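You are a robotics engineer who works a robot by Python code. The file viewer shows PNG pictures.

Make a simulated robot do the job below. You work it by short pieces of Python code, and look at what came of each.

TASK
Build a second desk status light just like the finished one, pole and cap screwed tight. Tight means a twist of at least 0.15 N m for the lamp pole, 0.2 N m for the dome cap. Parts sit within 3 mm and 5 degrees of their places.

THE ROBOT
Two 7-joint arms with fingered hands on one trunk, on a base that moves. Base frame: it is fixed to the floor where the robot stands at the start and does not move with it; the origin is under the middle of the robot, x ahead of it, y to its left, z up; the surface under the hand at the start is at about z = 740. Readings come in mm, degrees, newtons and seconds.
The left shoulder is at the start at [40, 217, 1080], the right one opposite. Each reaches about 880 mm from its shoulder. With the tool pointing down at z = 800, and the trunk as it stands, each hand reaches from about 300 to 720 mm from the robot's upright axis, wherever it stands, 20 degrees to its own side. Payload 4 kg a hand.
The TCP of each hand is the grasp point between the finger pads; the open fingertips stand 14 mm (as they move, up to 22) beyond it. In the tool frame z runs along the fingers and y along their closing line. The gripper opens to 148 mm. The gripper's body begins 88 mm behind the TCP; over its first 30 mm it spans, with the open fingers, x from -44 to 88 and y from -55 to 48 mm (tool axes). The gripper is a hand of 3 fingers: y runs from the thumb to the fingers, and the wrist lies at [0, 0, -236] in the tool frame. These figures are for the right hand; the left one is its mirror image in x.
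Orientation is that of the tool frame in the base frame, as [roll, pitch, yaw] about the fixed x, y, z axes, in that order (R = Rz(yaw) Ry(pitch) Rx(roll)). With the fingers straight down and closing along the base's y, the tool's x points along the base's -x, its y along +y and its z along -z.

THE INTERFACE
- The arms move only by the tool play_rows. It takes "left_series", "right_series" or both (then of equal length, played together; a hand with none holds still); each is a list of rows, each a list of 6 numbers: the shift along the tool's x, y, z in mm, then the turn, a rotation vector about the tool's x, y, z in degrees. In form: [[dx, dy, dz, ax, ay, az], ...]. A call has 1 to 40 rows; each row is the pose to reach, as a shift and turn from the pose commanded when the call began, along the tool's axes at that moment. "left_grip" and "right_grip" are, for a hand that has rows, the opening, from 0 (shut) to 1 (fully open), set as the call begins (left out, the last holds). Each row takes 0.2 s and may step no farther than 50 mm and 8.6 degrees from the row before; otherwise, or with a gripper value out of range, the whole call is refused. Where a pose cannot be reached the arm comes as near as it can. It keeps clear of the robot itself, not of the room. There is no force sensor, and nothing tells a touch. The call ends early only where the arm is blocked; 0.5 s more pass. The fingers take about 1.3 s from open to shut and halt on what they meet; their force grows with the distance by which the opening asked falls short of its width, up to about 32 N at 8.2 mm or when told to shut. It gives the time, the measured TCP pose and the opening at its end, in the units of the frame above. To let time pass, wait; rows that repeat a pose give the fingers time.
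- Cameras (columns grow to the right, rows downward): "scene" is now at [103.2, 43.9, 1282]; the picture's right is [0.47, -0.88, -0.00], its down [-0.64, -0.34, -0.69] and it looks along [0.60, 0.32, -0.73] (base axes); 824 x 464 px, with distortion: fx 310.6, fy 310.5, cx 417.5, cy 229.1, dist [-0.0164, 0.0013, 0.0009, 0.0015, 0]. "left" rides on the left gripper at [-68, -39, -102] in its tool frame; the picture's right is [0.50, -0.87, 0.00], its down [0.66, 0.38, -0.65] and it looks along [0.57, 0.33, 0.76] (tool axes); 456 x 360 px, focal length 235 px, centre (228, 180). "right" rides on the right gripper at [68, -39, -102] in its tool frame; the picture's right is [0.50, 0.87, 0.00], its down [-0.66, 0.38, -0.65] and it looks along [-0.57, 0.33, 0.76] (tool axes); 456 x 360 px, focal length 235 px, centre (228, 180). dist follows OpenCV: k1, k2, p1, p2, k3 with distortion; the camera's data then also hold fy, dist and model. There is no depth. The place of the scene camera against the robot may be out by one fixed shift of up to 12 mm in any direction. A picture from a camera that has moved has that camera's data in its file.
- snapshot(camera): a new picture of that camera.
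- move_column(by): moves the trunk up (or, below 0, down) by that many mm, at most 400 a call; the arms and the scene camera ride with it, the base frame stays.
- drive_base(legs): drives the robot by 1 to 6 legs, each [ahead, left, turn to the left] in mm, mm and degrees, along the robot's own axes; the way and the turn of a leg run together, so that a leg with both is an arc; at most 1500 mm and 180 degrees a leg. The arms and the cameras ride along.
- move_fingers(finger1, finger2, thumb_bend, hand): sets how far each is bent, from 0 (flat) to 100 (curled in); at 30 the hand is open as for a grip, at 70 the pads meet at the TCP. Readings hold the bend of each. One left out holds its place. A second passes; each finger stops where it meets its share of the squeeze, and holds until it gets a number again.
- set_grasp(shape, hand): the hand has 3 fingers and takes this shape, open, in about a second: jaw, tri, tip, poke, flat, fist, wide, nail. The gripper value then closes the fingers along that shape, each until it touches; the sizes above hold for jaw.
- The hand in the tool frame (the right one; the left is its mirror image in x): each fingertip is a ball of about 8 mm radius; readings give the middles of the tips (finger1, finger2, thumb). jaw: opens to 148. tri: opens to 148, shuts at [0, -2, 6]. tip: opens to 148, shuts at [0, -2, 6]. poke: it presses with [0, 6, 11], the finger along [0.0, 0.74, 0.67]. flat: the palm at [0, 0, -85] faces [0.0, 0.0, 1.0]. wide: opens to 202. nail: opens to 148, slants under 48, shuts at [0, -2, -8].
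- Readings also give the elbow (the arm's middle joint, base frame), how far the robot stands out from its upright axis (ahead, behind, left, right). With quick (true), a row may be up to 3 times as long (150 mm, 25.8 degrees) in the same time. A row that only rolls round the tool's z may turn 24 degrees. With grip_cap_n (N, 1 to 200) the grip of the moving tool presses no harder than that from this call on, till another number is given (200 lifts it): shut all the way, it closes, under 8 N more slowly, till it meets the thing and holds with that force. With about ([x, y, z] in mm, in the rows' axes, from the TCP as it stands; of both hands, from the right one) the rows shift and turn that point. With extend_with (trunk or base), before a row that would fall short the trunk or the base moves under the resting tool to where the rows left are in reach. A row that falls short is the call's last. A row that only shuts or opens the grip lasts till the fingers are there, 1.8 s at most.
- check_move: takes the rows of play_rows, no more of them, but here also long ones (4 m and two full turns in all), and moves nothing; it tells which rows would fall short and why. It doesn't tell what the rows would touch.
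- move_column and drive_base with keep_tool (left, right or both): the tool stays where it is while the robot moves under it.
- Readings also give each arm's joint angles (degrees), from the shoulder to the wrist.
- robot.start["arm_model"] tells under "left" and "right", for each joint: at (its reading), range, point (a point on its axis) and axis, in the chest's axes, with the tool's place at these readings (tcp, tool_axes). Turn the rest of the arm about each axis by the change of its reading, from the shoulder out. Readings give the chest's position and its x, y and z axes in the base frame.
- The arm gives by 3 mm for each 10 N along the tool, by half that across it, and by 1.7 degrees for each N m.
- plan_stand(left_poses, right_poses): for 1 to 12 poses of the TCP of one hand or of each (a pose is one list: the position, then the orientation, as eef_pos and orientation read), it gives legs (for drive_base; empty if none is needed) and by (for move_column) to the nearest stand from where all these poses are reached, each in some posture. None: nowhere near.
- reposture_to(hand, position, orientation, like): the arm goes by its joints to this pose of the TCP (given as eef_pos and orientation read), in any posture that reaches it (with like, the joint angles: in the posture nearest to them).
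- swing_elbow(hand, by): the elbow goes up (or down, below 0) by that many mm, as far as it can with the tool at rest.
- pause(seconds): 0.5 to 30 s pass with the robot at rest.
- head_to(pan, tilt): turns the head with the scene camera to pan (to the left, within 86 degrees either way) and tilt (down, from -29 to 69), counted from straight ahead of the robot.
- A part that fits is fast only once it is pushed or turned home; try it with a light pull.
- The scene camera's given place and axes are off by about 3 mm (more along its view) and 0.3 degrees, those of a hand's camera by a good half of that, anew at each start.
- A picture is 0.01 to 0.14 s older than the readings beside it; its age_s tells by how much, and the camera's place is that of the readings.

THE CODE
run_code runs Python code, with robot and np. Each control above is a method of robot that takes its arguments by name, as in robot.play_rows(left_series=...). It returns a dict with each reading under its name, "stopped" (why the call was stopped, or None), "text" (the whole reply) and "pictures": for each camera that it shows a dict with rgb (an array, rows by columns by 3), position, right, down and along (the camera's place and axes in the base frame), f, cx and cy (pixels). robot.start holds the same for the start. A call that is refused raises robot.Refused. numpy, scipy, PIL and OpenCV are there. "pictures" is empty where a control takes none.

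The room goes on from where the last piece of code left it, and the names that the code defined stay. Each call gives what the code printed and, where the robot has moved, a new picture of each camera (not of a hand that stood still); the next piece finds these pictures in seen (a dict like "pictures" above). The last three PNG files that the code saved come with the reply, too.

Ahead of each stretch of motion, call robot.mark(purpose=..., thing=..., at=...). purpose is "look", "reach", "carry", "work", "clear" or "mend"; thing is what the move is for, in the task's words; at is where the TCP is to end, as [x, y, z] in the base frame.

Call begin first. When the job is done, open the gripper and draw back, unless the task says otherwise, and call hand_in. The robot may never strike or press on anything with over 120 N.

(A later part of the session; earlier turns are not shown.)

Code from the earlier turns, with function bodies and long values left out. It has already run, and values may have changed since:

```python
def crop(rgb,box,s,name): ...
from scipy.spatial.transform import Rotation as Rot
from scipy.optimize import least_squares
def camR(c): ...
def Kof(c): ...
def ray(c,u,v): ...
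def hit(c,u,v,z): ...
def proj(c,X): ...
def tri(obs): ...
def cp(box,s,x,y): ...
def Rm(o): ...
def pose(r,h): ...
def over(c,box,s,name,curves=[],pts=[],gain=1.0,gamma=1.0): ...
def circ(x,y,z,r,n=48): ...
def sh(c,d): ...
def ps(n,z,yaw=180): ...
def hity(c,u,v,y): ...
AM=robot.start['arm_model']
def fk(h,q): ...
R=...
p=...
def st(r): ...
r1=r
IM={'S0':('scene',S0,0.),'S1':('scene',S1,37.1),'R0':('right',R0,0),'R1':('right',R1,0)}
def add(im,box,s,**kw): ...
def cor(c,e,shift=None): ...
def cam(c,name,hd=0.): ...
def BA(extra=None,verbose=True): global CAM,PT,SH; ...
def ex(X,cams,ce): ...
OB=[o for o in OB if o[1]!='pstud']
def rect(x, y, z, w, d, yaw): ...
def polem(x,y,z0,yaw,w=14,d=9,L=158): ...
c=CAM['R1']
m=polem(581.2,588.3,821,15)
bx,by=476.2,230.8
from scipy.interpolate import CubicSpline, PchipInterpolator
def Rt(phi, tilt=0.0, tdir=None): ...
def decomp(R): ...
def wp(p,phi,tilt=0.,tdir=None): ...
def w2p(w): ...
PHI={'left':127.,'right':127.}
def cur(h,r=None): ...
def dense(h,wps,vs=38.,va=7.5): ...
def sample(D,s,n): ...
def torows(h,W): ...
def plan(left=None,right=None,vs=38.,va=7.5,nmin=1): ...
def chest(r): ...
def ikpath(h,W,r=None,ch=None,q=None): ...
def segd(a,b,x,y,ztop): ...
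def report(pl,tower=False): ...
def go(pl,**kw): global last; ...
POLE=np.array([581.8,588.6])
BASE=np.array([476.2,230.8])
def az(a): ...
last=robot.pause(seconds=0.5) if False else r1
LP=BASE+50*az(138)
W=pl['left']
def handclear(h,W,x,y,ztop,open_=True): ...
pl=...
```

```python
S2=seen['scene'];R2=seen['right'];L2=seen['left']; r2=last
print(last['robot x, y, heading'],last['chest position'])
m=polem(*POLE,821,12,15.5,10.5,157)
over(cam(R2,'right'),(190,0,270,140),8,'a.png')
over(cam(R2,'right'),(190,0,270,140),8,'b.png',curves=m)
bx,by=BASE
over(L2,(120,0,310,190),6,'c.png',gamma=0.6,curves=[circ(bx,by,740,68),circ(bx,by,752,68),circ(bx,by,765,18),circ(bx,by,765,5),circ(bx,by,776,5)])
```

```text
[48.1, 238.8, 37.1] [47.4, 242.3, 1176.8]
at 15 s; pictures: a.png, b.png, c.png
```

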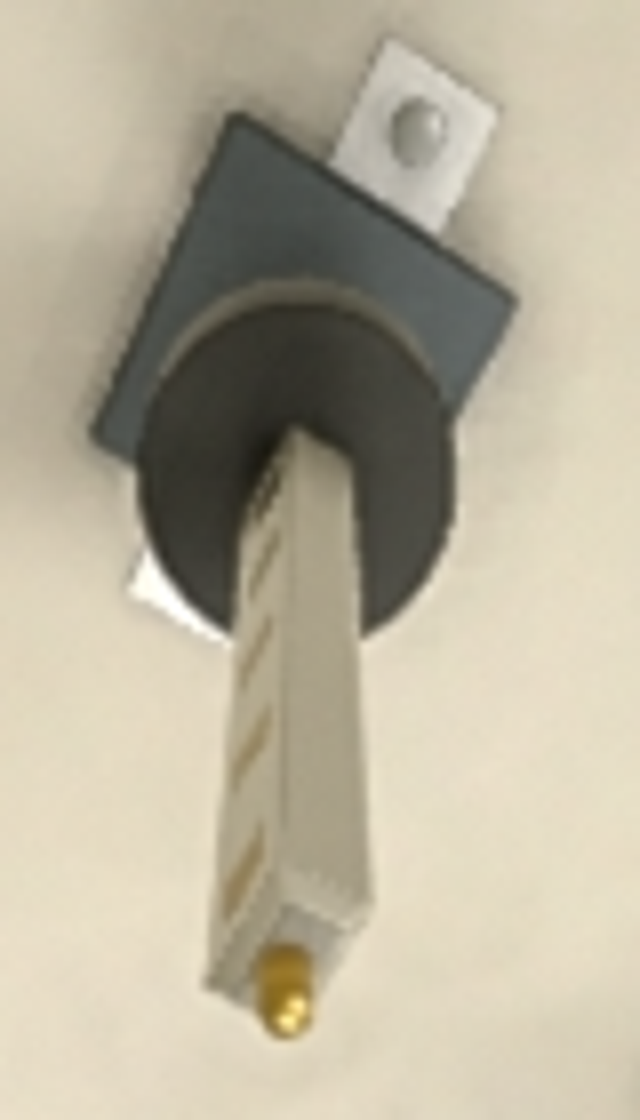

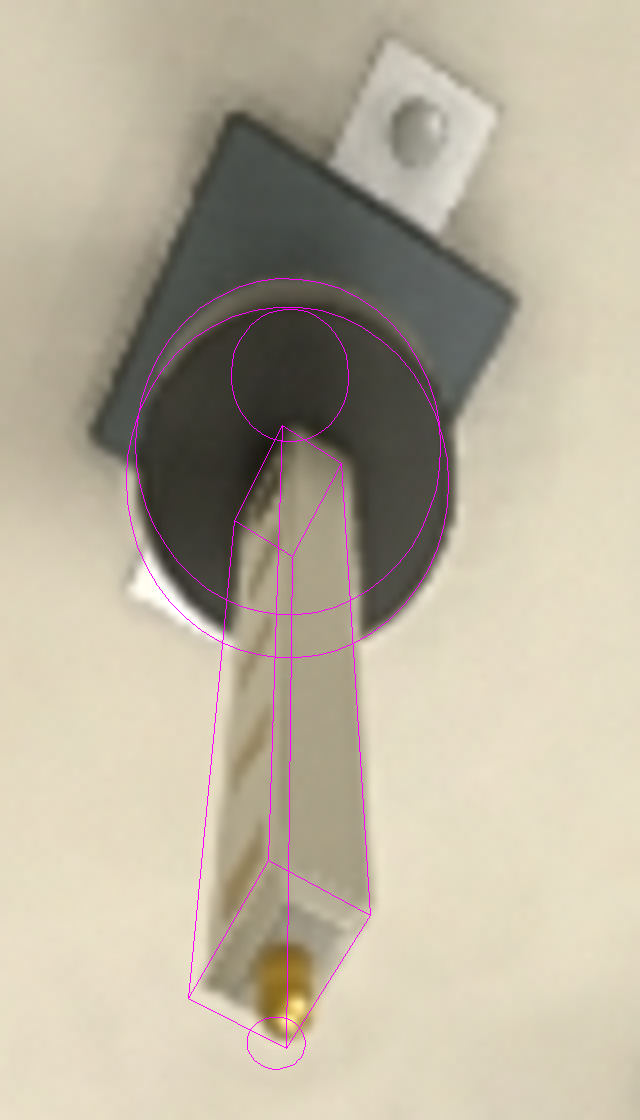

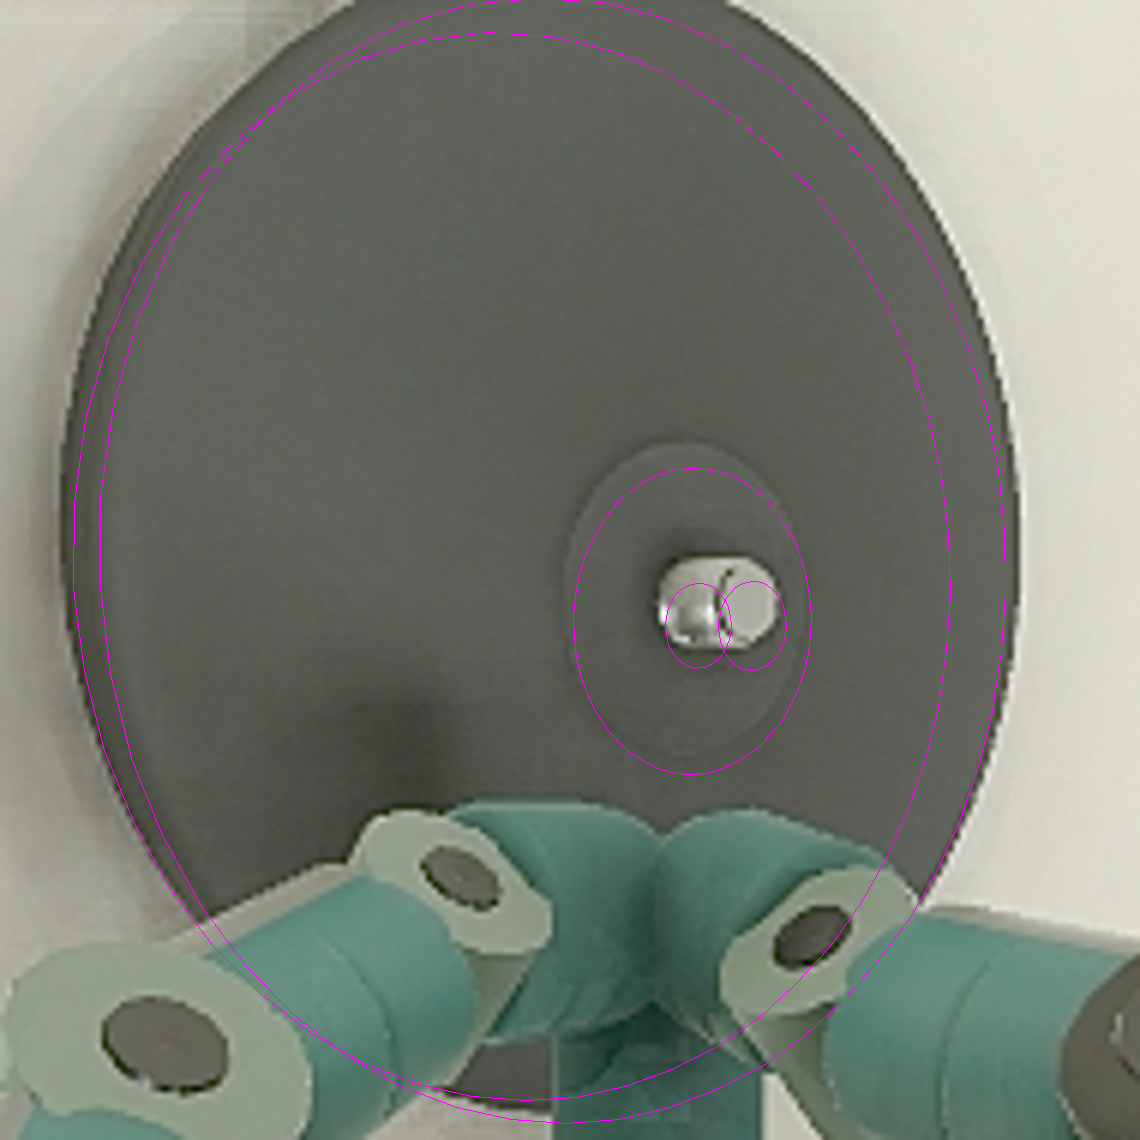

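```python
IM['R2']=('right',R2,0);IM['L2']=('left',L2,0)
add('R2',(190,0),8,pnr=(516,299,.7),pfr=(236,117,.7),ptop=(288,1012))
add('R1',(100,160),20,ptop=(283,845))
add('L2',(120,0),6,stud=(719,601))
def blob(c,u,v,rad=6,dark=True):
    g=c['rgb'].astype(float).max(2); u0,v0=int(round(u)),int(round(v)); p=g[v0-rad:v0+rad+1,u0-rad:u0+rad+1]
    w=np.clip(np.median(p)*0.8-p,0,None); yy,xx=np.mgrid[-rad:rad+1,-rad:rad+1]; return u0+(w*xx).sum()/w.sum(),v0+(w*yy).sum()/w.sum()
b=blob(R2,*proj(cam(R2,'right'),PT['blue'])[0]); print(b,proj(cam(R2,'right'),PT['blue'])); OB.append(('R2','blue',*b,0.4))
BA(ex)
c=CAM['R2']
q=[hit(c,*cp((190,0),8,*p),976.5).round(1) for p in[(280,868),(374,912),(203,986)]];print(q)
print(np.degrees(np.arctan2(*(q[2]-q[0])[[1,0]]))-90,np.degrees(np.arctan2(*(q[0]-q[1])[[1,0]])))
print('plate',np.degrees(np.arctan2(*(PT['pfr']-PT['pnr'])[[1,0]])))
```

```text
(np.float64(165.00408459653264), np.float64(167.45756558046656)) [[165.49 168.14]]
{'scene': array([ 0.8 ,  0.06, -2.15, -0.12,  0.15,  0.33]), 'right': array([-0.02,  0.52,  1.23, -0.09, -0.04, -0.05]), 'left': array([ 0.03,  0.79,  0.4 , -0.04,  0.  ,  0.  ])} [-1.15 -2.64  5.83]
{'blue': [534.9, 824.6, 770.6], 'c1': [577.8, 587.6, 836.8], 'c2': [578.1, 587.8, 869.1], 'c3': [578.0, 587.9, 901.4], 'c4': [578.0, 587.8, 933.6], 'c5': [577.8, 587.7, 965.9], 'green': [790.9, 338.6, 770.6], 'grey': [727.3, 566.1, 770.6], 'pfr': [615.3, 565.6, 744.4], 'pnl': [545.6, 608.9, 742.7], 'pnr': [559.4, 552.8, 741.2], 'ptop': [581.4, 588.3, 989.4], 'red': [629.6, 841.3, 770.6], 'stud': [477.8, 231.3, 769.4], 'white': [668.4, 124.1, 770.6], 'yellow': [695.9, 29.0, 770.6]}
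big res []
[array([586.9, 583.3, 976.5]), array([577.7, 580.7, 976.5]), array([584.6, 596.8, 976.5])]
9.668668661083458 15.780753309514978
plate 12.911419537947838
at 15 s; pictures: none, as the robot has not moved
```

```python
POLE=np.array([582.0,588.6]); BASE=np.array([477.8,231.3]); LP=BASE+50*az(138)
robot.mark(purpose='reach',thing='lamp pole',at=[*POLE,928])
pl=plan(left=[wp([*LP,785],138,40),wp([*LP,769],138,40)],right=[wp([*POLE,1000],192.3),wp([*POLE,928],192.3)],vs=18)
r=go(pl,right_grip=0.35)
print(r['left_fingertips'],r['left_bend'])
R3=seen['right'] if 'right' not in r['pictures'] else r['pictures']['right']
print(r['pictures'].keys())
over(cam(R3,'right'),(128,0,328,300),4,'a.png',curves=polem(*POLE,821,12,14,9.5,156))
```

```text
left at [441.9 266.  775.9 138.2 -27.2 -30.3] err [ 1.3  1.2  6.9  0.2 -0.4 -0.6] w 0.1 q [46.7, 3.7, -86.7, 104.7, -164.9, 71.8, -0.6] elbow [160.0, 592.4, 928.0]
right at [583.1 589.  928.2 192.7   0.2  -0.3] err [ 1.1  0.4  0.2  0.4  0.2 -0.3] w 50.5 q [93.5, 2.4, -103.2, 43.8, -109.3, 100.2, 33.8] elbow [485.5, 320.0, 1192.8]
[[-5.5, 2.2, 6.0], [5.1, 2.0, 4.7], [-0.4, -6.3, 5.6]] [71.0, 71.0, 70.0]
dict_keys([])
at 18 s; pictures: scene, right, left, a.png
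```

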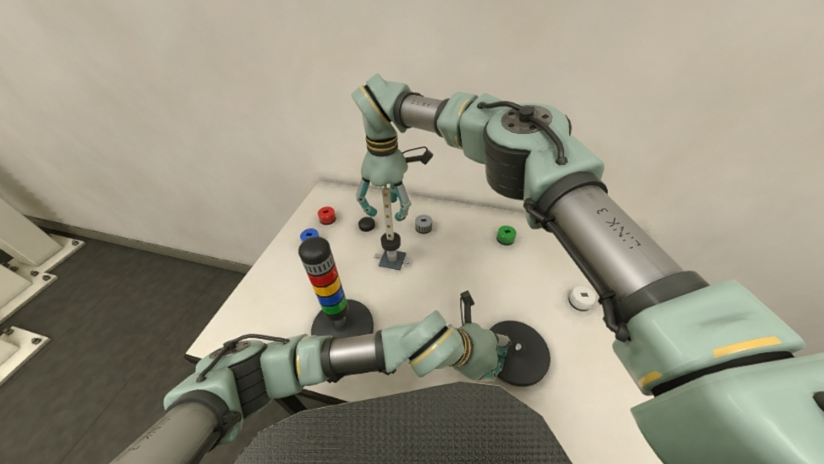

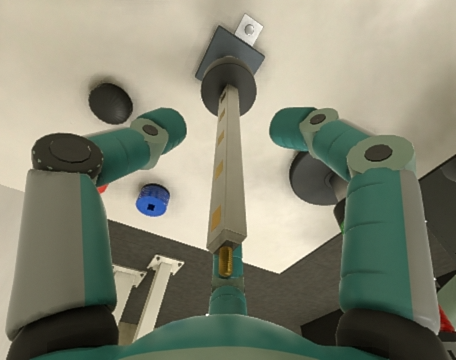

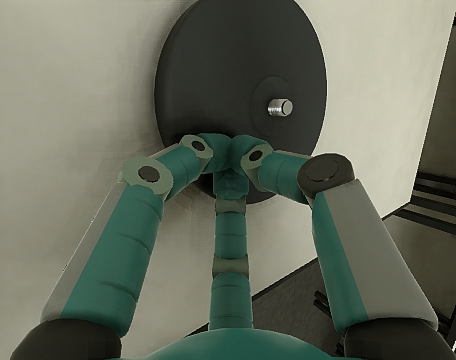

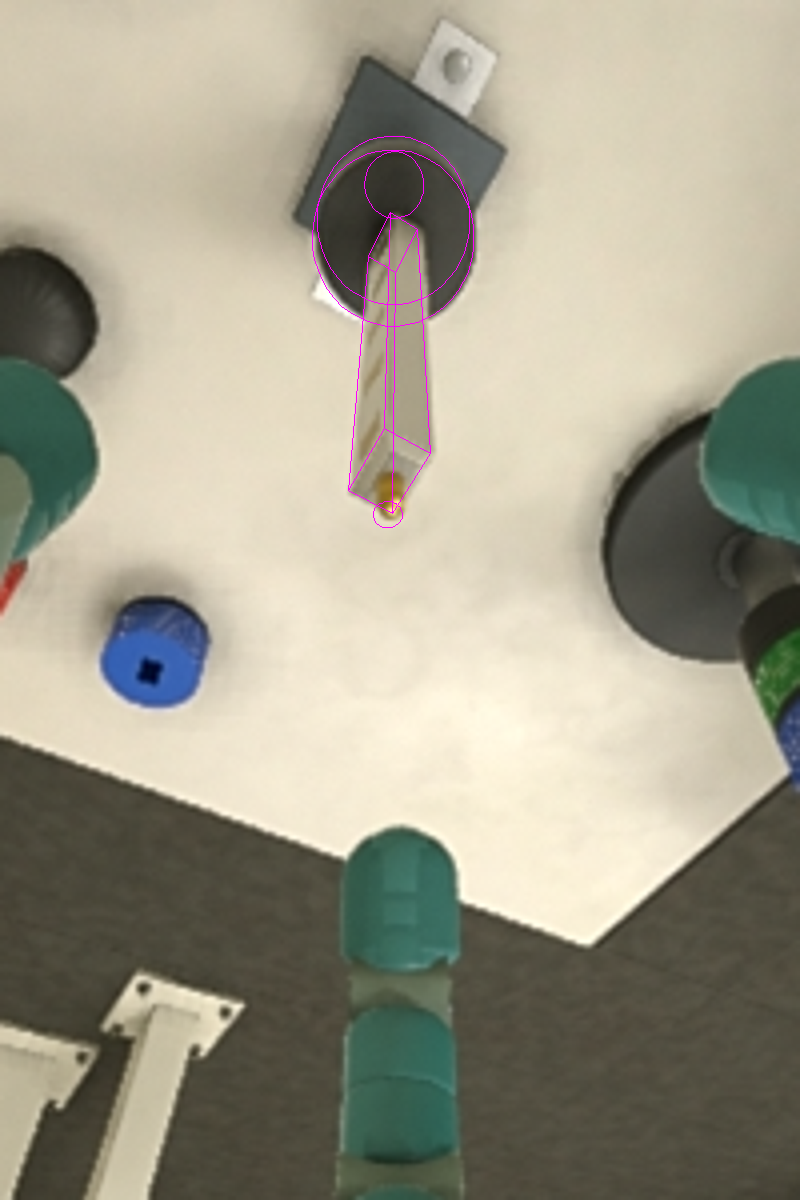

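```python
S3=seen['scene'];R3=seen['right'];L3=seen['left']; r3=last
over(cam(R3,'right'),(185,40,275,290),5,'a.png',curves=polem(*POLE,821,12,14,9.5,156))
over(cam(R3,'right'),(195,195,260,290),12,'b.png',gamma=0.8)
over(cam(L3,'left'),(235,60,325,150),10,'c.png',gamma=0.7,curves=[circ(*BASE,764,18),circ(*BASE,764,5),circ(*BASE,775,5)])
```

```text
at 18 s; pictures: a.png, b.png, c.png
```

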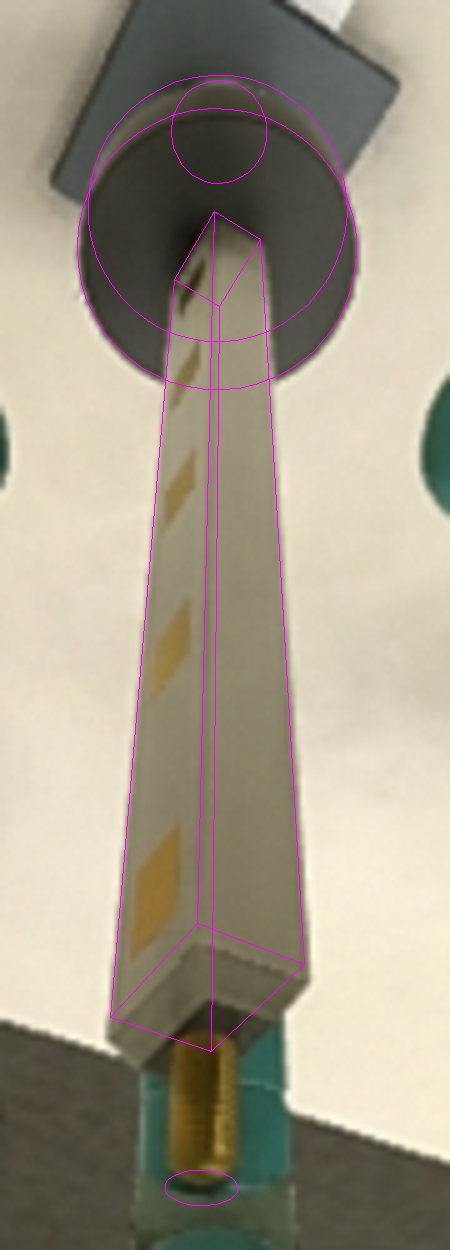

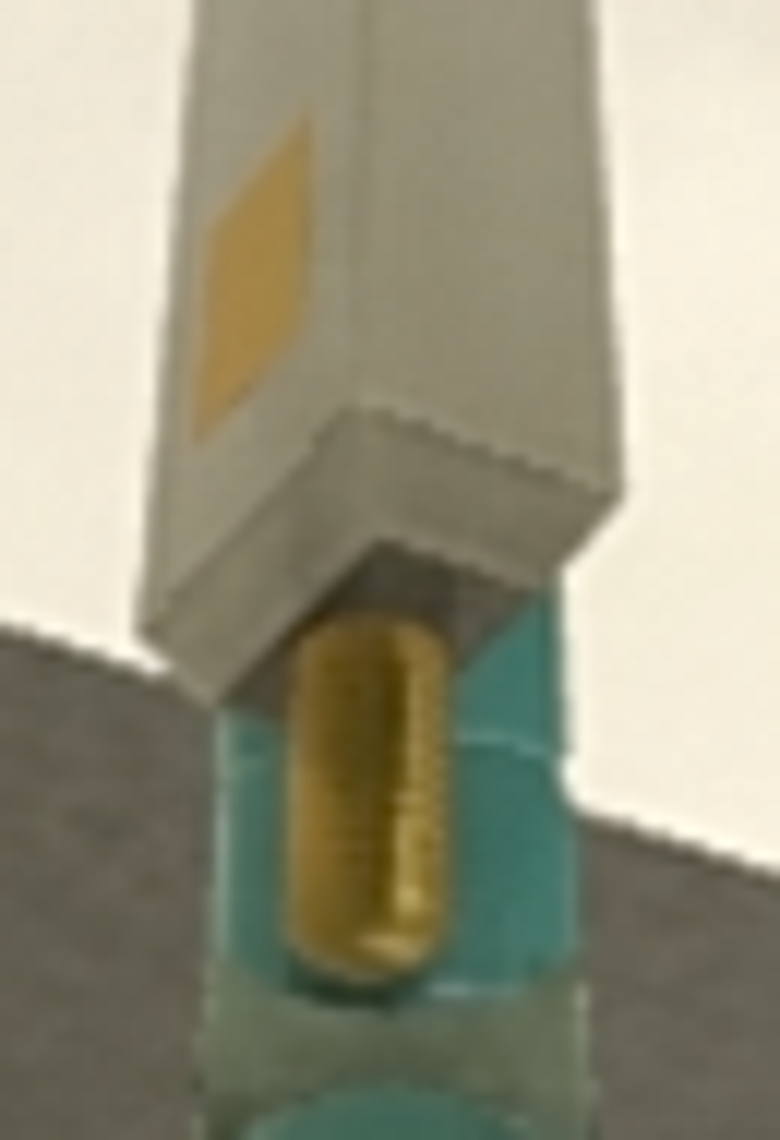

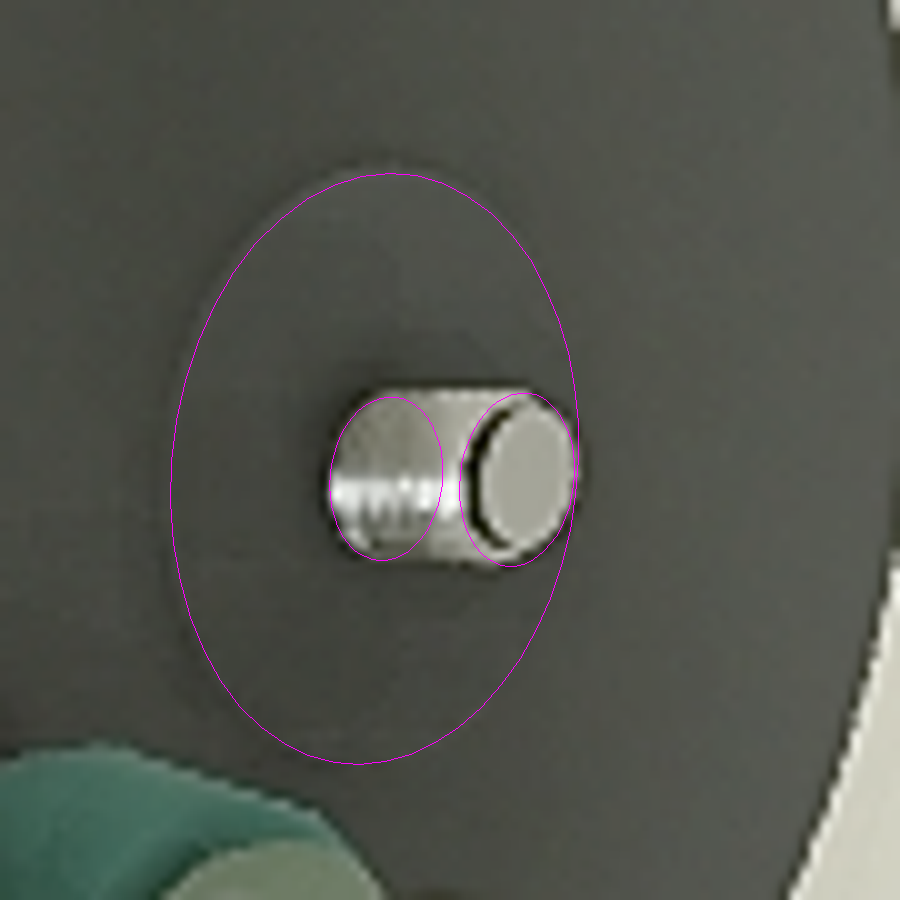

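```python
def rel(h,d,n=1,roll=0.):
    w=cur(h); return {h:np.array([w+np.r_[np.array(d,float),roll,0,0]*(i+1)/n for i in range(n)])}
robot.mark(purpose='reach',thing='lamp pole',at=[*POLE,928])
pl={'right':np.array([wp([581.7,588.5,928],192.3)]*6)}
r=go(pl,right_grip=0.0,grip_cap_n=200)
print(r['right_fingertips'],r['right_bend'])
R4=robot.snapshot(camera='right')['pictures']['right']
over(cam(R4,'right'),(165,40,295,290),4,'a.png',curves=polem(*POLE,821,12,14,10,157))
```

```text
right at [581.9 588.1 929.1 192.3  -0.1   0.2] err [ 0.2 -0.4  1.1 -0.  -0.1  0.2] w 9.9 q [93.4, 2.2, -103.3, 43.3, -109.1, 100.7, 33.7] elbow [488.0, 322.0, 1187.7]
[[7.2, 7.4, 3.9], [-9.0, 6.2, 4.8], [-0.3, -13.3, 5.7]] [70.0, 68.0, 67.0]
at 20 s; pictures: scene, right, a.png
```

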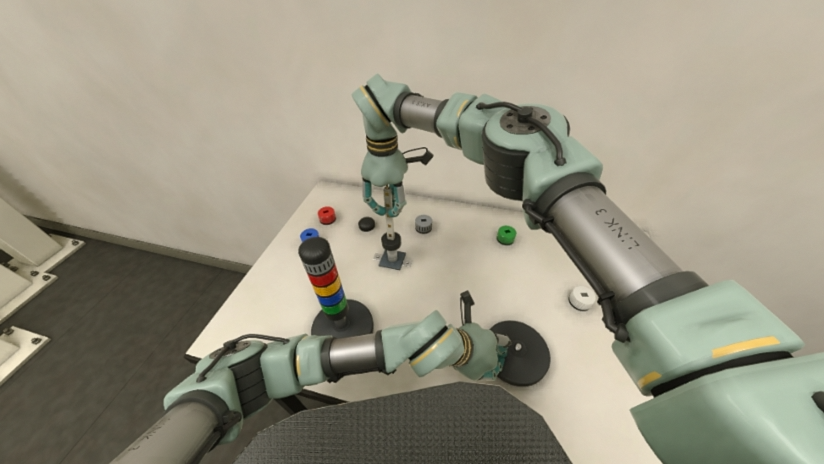

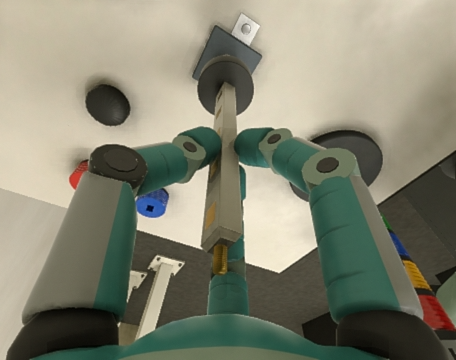

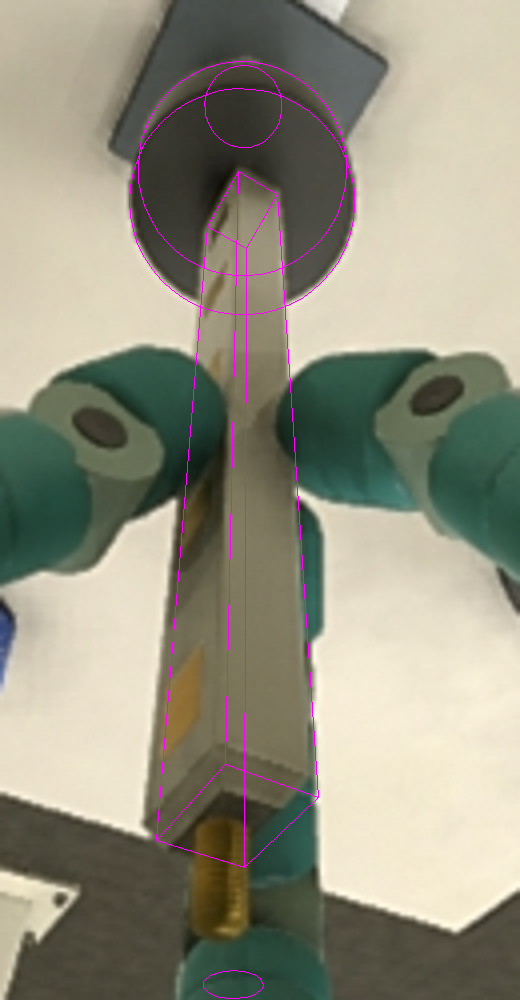

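```python
r4=last
robot.mark(purpose='carry',thing='lamp pole',at=[*BASE,975])
w=cur('right')
pl={'right':np.array([w+np.r_[0,0,z,0,0,0] for z in (3,8,15,24,35,46,55,60)])}
r=go(pl)
print(r['right_fingertips'],r['right_bend'])
R5=robot.snapshot(camera='right')['pictures']['right']; S5=robot.snapshot(camera='scene')['pictures']['scene']; r5=last
m=polem(*cur('right')[:2],821+60,12,14,10,157)
over(cam(R5,'right'),(165,20,295,290),4,'a.png',curves=m)
over(cam(S5,'scene',37.1),(345,130,435,280),7,'b.png',curves=m)
print(cam(L3,'left')['position'])
```

```text
right at [581.3 588.6 988.7 192.3  -0.1   0.2] err [-0.6  0.5 -0.4  0.   0.   0. ] w 11.6 q [99.3, 1.7, -103.9, 42.1, -107.5, 106.7, 29.9] elbow [480.9, 319.2, 1230.5]
[[5.5, 5.4, 2.3], [-6.8, 5.6, 3.8], [0.6, -13.0, 5.1]] [71.0, 70.0, 66.0]
[457.46 342.33 877.3 ]
at 22 s; pictures: scene, right, a.png, b.png
```

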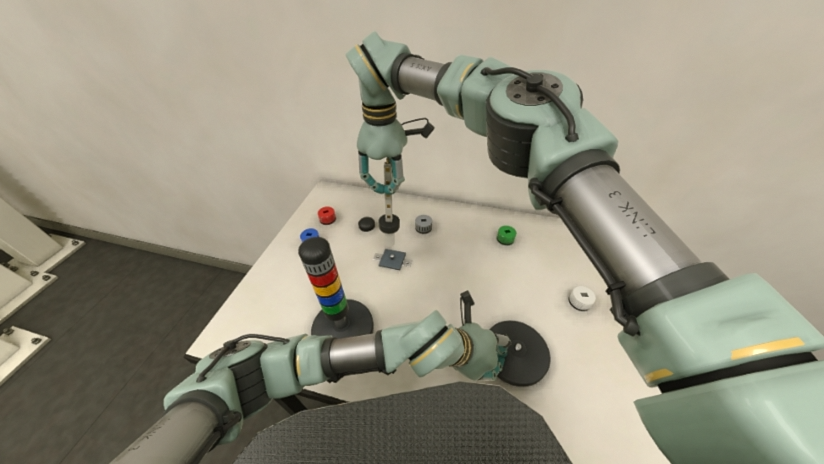

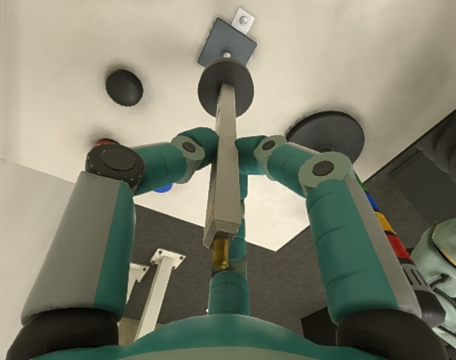

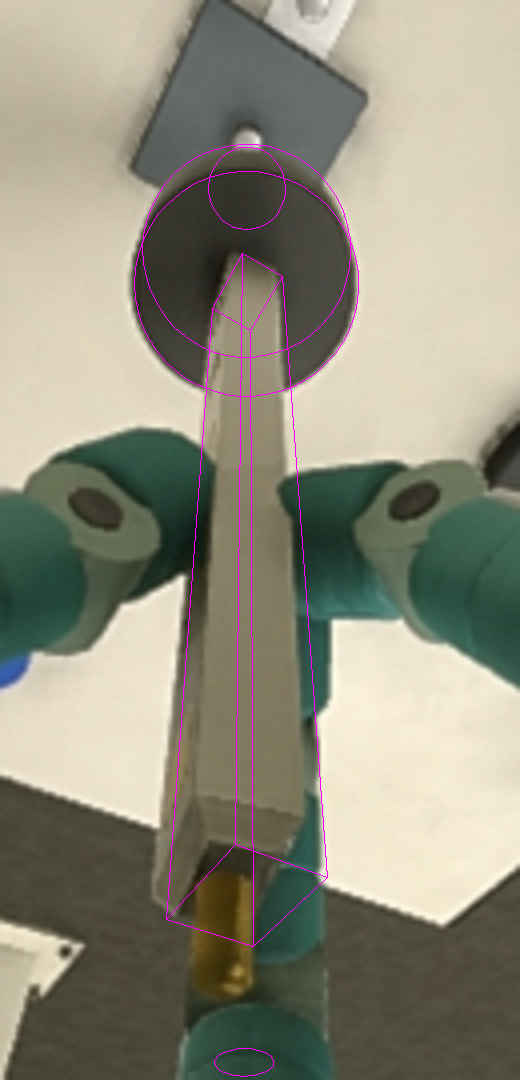

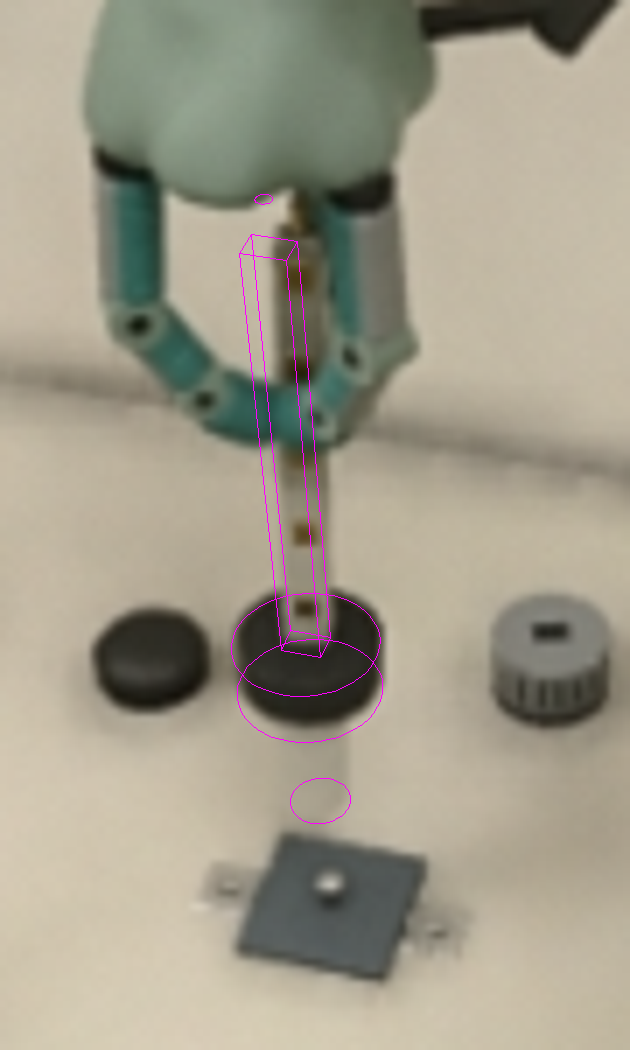

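```python
over(R5,(190,50,260,125),12,'a.png',gamma=0.7)
over(R5,(190,200,255,285),12,'b.png',gamma=0.7)
over(S5,(370,155,410,250),12,'c.png',gamma=0.9)
```

```text
at 22 s; pictures: a.png, b.png, c.png
```

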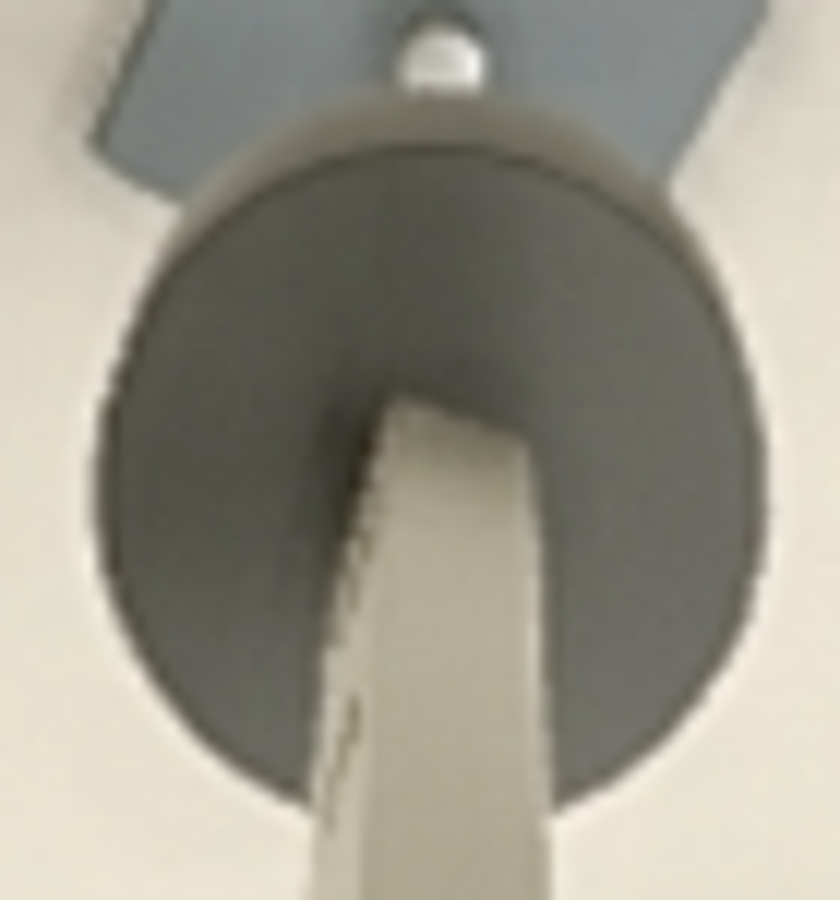

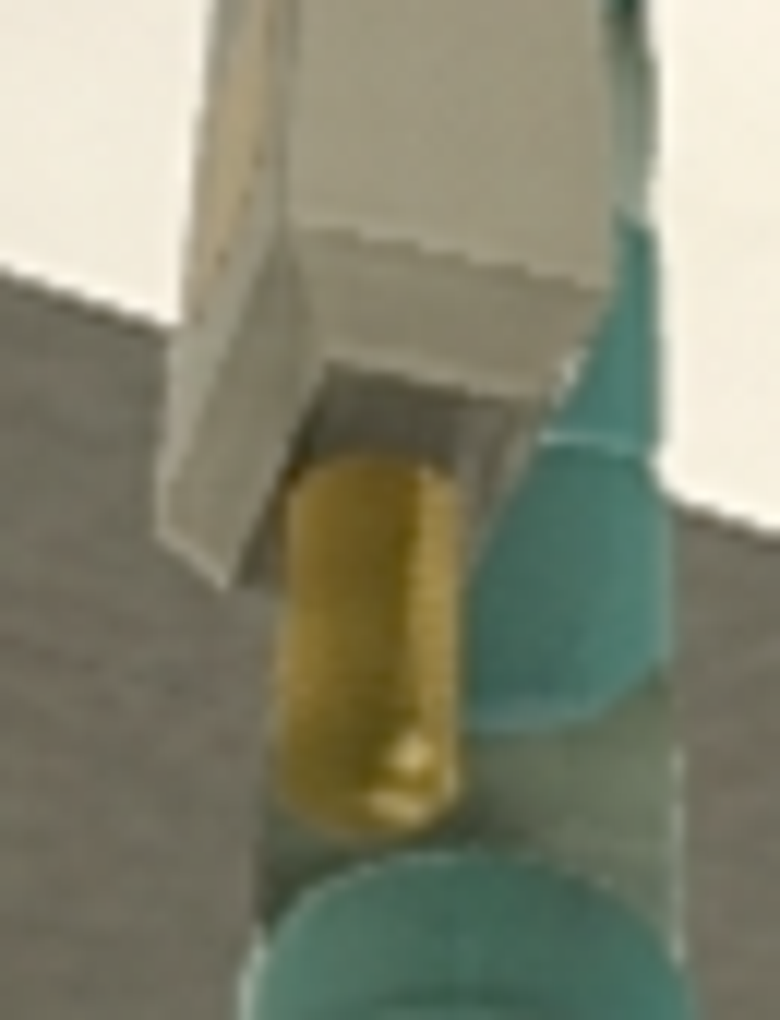

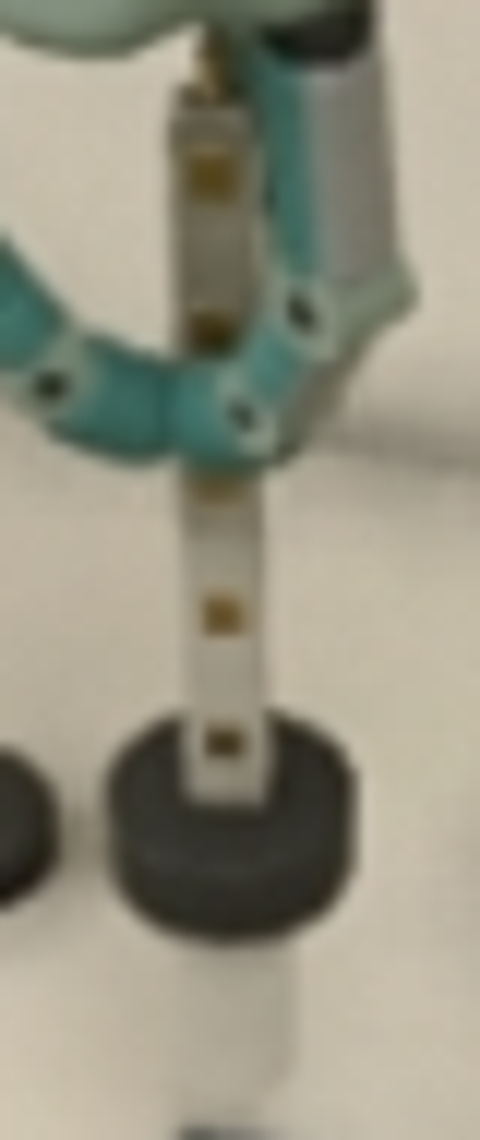

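```python
def circres(c,O,R,rad,uv):
    out=[]
    for u,v in uv:
        d=ray(c,u,v);p=np.array(c['position']);n=R[:,2]; t=(O-p)@n/(d@n); X=p+t*d; out.append((np.linalg.norm(X-O)-rad)*c['f']/t)
    return np.array(out)
def PR(x): return np.array(x[:3]),Rot.from_rotvec(np.radians([x[4],x[5],0])).as_matrix()@Rm([0,0,x[3]])
def polepts(g):
    Lc,L,a,b,ch,Ls=g
    return dict(n=[a,-b,Lc],r=[-a,-b,Lc],l=[a,b,Lc],tn=[a-ch,-b+ch,L],tr=[-a+ch,-b+ch,L],tl=[a-ch,b-ch,L],s=[0,0,Ls],bn=[a,-b,0],br=[-a,-b,0],c1=[-a,0,16],c2=[-a,0,48.2],c5=[-a,0,145])
def ob(box,s,**kw): return {k:cp(box,s,*v) for k,v in kw.items()}
o3={**ob((195,195),12,n=(355,405),r=(627,492),l=(137,630),tn=(385,538),tr=(548,592),tl=(218,705),s=(362,950)),**ob((185,40),5,bn=(215,212),br=(261,240))}
o5={**ob((190,200),12,n=(290,222),r=(612,290),l=(157,530),tn=(327,360),tr=(543,402),tl=(225,590),s=(367,790)),**ob((190,50),12,bn=(392,393),br=(528,440))}
o5s=ob((370,155),12,c5=(212,175),c2=(222,614),c1=(224,741))
e5=[cp((190,50),12,*p) for p in[(430,145),(250,198),(600,190),(150,300),(96,480),(768,490),(715,290),(130,630),(730,650),(220,760),(630,770)]]
e3=[cp((185,40),5,*p) for p in[(215,110),(79,250),(357,250),(110,160),(325,160),(160,378),(275,378)]]
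c3,c5,cs5=cam(R3,'right'),cam(R5,'right'),cam(S5,'scene',37.1)
def pres(c,x,g,o): O,R=PR(x); pp=polepts(g); return np.concatenate([proj(c,O+R@np.array(pp[k]))[0]-v for k,v in o.items()])
def f(x):
    g=x[:6];a=np.r_[x[6:10],0,0];b=x[10:16]
    return np.r_[pres(c3,a,g,o3),circres(c3,*PR(a),25,e3),pres(c5,b,g,o5),circres(c5,*PR(b),25,e5),pres(cs5,b,g,o5s)*0.5,(a[:3]-[582,588.6,821])*0.5]
s=least_squares(f,np.r_[157,160,5,7,1.5,170,582,588.6,821,12,582,588,881,30,0,0]); print(s.x,np.abs(s.fun).max(),s.fun.std())
G=s.x[:6]; O,R=PR(s.x[10:]); p,Rh=pose(r5,'right')
print('collar in tool',Rh.T@(O-p),'axis',Rh.T@R[:,2],'foot',Rh.T@(O-79*R[:,2]-p),'grip',Rh.T@(O+102*R[:,2]-p))
```

```text
Traceback (most recent call last):
  File "code24", line 12, in <module>
    o3={**ob((195,195),12,n=(355,405),r=(627,492),l=(137,630),tn=(385,538),tr=(548,592),tl=(218,705),s=(362,950)),**ob((185,40),5,bn=(215,212),br=(261,240))}
          ~~^^^^^^^^^^^^^^^^^^^^^^^^^^^^^^^^^^^^^^^^^^^^^^^^^^^^^^^^^^^^^^^^^^^^^^^^^^^^^^^^^^^^^^^^^^^^^^^^^^^^^
TypeError: ob() got multiple values for argument 's'
at 22 s; pictures: none, as the robot has not moved
```

```python
def ob(box_,sc_,**kw): return {k:cp(box_,sc_,*v) for k,v in kw.items()}
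o3={**ob((195,195),12,n=(355,405),r=(627,492),l=(137,630),tn=(385,538),tr=(548,592),tl=(218,705),s=(362,950)),**ob((185,40),5,bn=(215,212),br=(261,240))}
o5={**ob((190,200),12,n=(290,222),r=(612,290),l=(157,530),tn=(327,360),tr=(543,402),tl=(225,590),s=(367,790)),**ob((190,50),12,bn=(392,393),br=(528,440))}
o5s=ob((370,155),12,c5=(212,175),c2=(222,614),c1=(224,741))
e5=[cp((190,50),12,*p) for p in[(430,145),(250,198),(600,190),(150,300),(96,480),(768,490),(715,290),(130,630),(730,650),(220,760),(630,770)]]
e3=[cp((185,40),5,*p) for p in[(215,110),(79,250),(357,250),(110,160),(325,160),(160,378),(275,378)]]
c3,c5,cs5=cam(R3,'right'),cam(R5,'right'),cam(S5,'scene',37.1)
def pres(c,x,g,o): O,R=PR(x); pp=polepts(g); return np.concatenate([proj(c,O+R@np.array(pp[k]))[0]-v for k,v in o.items()])
def f(x):
    g=x[:6];a=np.r_[x[6:10],0,0];b=x[10:16]
    return np.r_[pres(c3,a,g,o3),circres(c3,*PR(a),25,e3),pres(c5,b,g,o5),circres(c5,*PR(b),25,e5),pres(cs5,b,g,o5s)*0.5,(a[:3]-[582,588.6,821])*0.5]
s=least_squares(f,np.r_[157,160,5,7,1.5,170,582,588.6,821,12,582,588,881,30,0,0]); print(s.x,np.abs(s.fun).max(),s.fun.std())
G=s.x[:6]; O,R=PR(s.x[10:]); p,Rh=pose(r5,'right')
print('collar in tool',Rh.T@(O-p),'axis',Rh.T@R[:,2],'foot',Rh.T@(O-79*R[:,2]-p),'grip',Rh.T@(O+102*R[:,2]-p))
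```

```text
[157.63 160.71   4.85   7.3    1.84 170.3  581.77 588.6  821.14  12.51 582.26 588.44 882.32  24.29   1.97   2.28] 0.708098830245234 0.2986142842227591
collar in tool [  0.17  -1.28 106.38] axis [ 0.04 -0.03 -1.  ] foot [ -3.29   0.93 185.27] grip [ 4.65 -4.14  4.52]
at 22 s; pictures: none, as the robot has not moved
```

```python
INH=dict(O=Rh.T@(O-p),ax=Rh.T@R[:,2])
def held_wp(foot,phi,inh=None,Lf=79):
    inh=inh or INH
    R0_=Rt(phi); a=R0_@inh['ax']; v=np.cross(a,[0,0,1.]); Rc=Rot.from_rotvec(v/np.linalg.norm(v)*np.arcsin(np.linalg.norm(v))).as_matrix(); R_=Rc@R0_
    p_=np.array(foot,float)-R_@(inh['O']-Lf*inh['ax']); ph,tv=decomp(R_); ph+=360*np.round((phi-ph)/360); return np.r_[p_,ph,tv]
for phi in (290,310,330):
    pl=plan(right=[wp([598,430,990],192+(phi-192)*0.4),wp([555,280,988],192+(phi-192)*0.78),held_wp([*BASE,792],phi)],vs=30,va=7)
    report(pl)
print(pl['right'][-1])
```

```text
right 17 q [ 115.   63. -112.  139. -114.   97.  -28.] elbow [ 537.  -53. 1247.] err 0.01 to model (upper,fore,hand) [373. 299. 225.] to tower [209. 198.]
every row is in reach
right fingertips at the last pose, as now bent (base frame): [[480.0, 222.0, 974.0], [469.0, 218.0, 972.0], [469.0, 238.0, 972.0]]
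right 19 q [ 116.   63. -113.  138. -113.   95.  -49.] elbow [ 535.  -57. 1248.] err 0.01 to model (upper,fore,hand) [371. 298. 225.] to tower [209. 198.]
every row is in reach
right fingertips at the last pose, as now bent (base frame): [[483.0, 224.0, 974.0], [474.0, 216.0, 972.0], [467.0, 235.0, 972.0]]
right 22 q [ 117.   64. -115.  137. -111.   94.  -71.] elbow [ 533.  -59. 1251.] err 0.01 to model (upper,fore,hand) [369. 298. 224.] to tower [209. 198.]
every row is in reach
right fingertips at the last pose, as now bent (base frame): [[485.0, 227.0, 974.0], [479.0, 216.0, 972.0], [467.0, 232.0, 972.0]]
[479.07 224.98 977.19 330.     2.98   0.13]
at 22 s; pictures: scene
```

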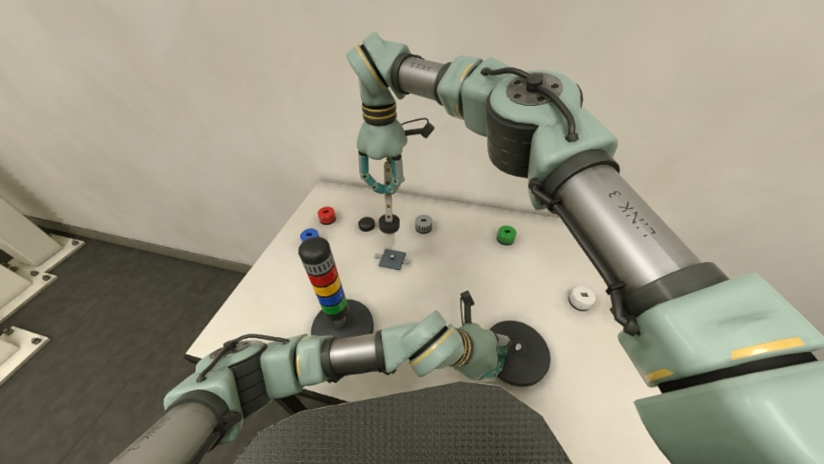

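```python
phi=415
pl=plan(right=[wp([598,430,990],192+(phi-192)*0.4),wp([555,280,988],192+(phi-192)*0.78),held_wp([*BASE,792],phi)],vs=30,va=7.8)
report(pl)
r=go(pl); print(r['right_fingertips'],r['right_bend'])
def snaps(*names): return [robot.snapshot(camera=n)['pictures'][n] for n in names]
R6,L6,S6=snaps('right','left','scene'); r6=last
over(R6,(190,50,260,125),12,'a.png',gamma=0.6)
over(R6,(190,200,255,285),12,'b.png',gamma=0.7)
over(cam(L6,'left'),(235,40,456,180),5,'c.png',gamma=0.7,curves=[circ(*BASE,764,18),circ(*BASE,764,5),circ(*BASE,775,5),circ(*BASE,792,12.5),circ(*BASE,849,25)])
```

```text
right 31 q [ 121.   59. -121.  132. -105.   91. -158.] elbow [ 537.  -39. 1270.] err 0.01 to model (upper,fore,hand) [365. 296. 223.] to tower [210. 199.]
right hand would fall short: row 24, 25, 26, 27 (row 24: joint 5, 7 at its end (1 is at the shoulder); short by 1.0 mm and 22.0 degrees; another posture of the arm reaches the last pose; with extend_with the robot looks for a place from which the rows are in reach)
right fingertips at the last pose, as now bent (base frame): [[482.0, 240.0, 974.0], [492.0, 233.0, 972.0], [475.0, 222.0, 972.0]]
right at [483.9 231.8 977.6 414.7   0.1   2.9] err [-0.3 -0.2  0.4 -0.3 -0.  -0.1] w 11.3 q [120.2, 59.8, -119.8, 132.9, -105.9, 91.9, -157.4] elbow [533.7, -40.7, 1267.9]
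[[7.6, 4.5, 4.0], [-5.7, 1.0, 3.4], [0.6, -13.0, 5.1]] [70.0, 72.0, 66.0]
at 29 s; pictures: scene, right, a.png, b.png, c.png
```

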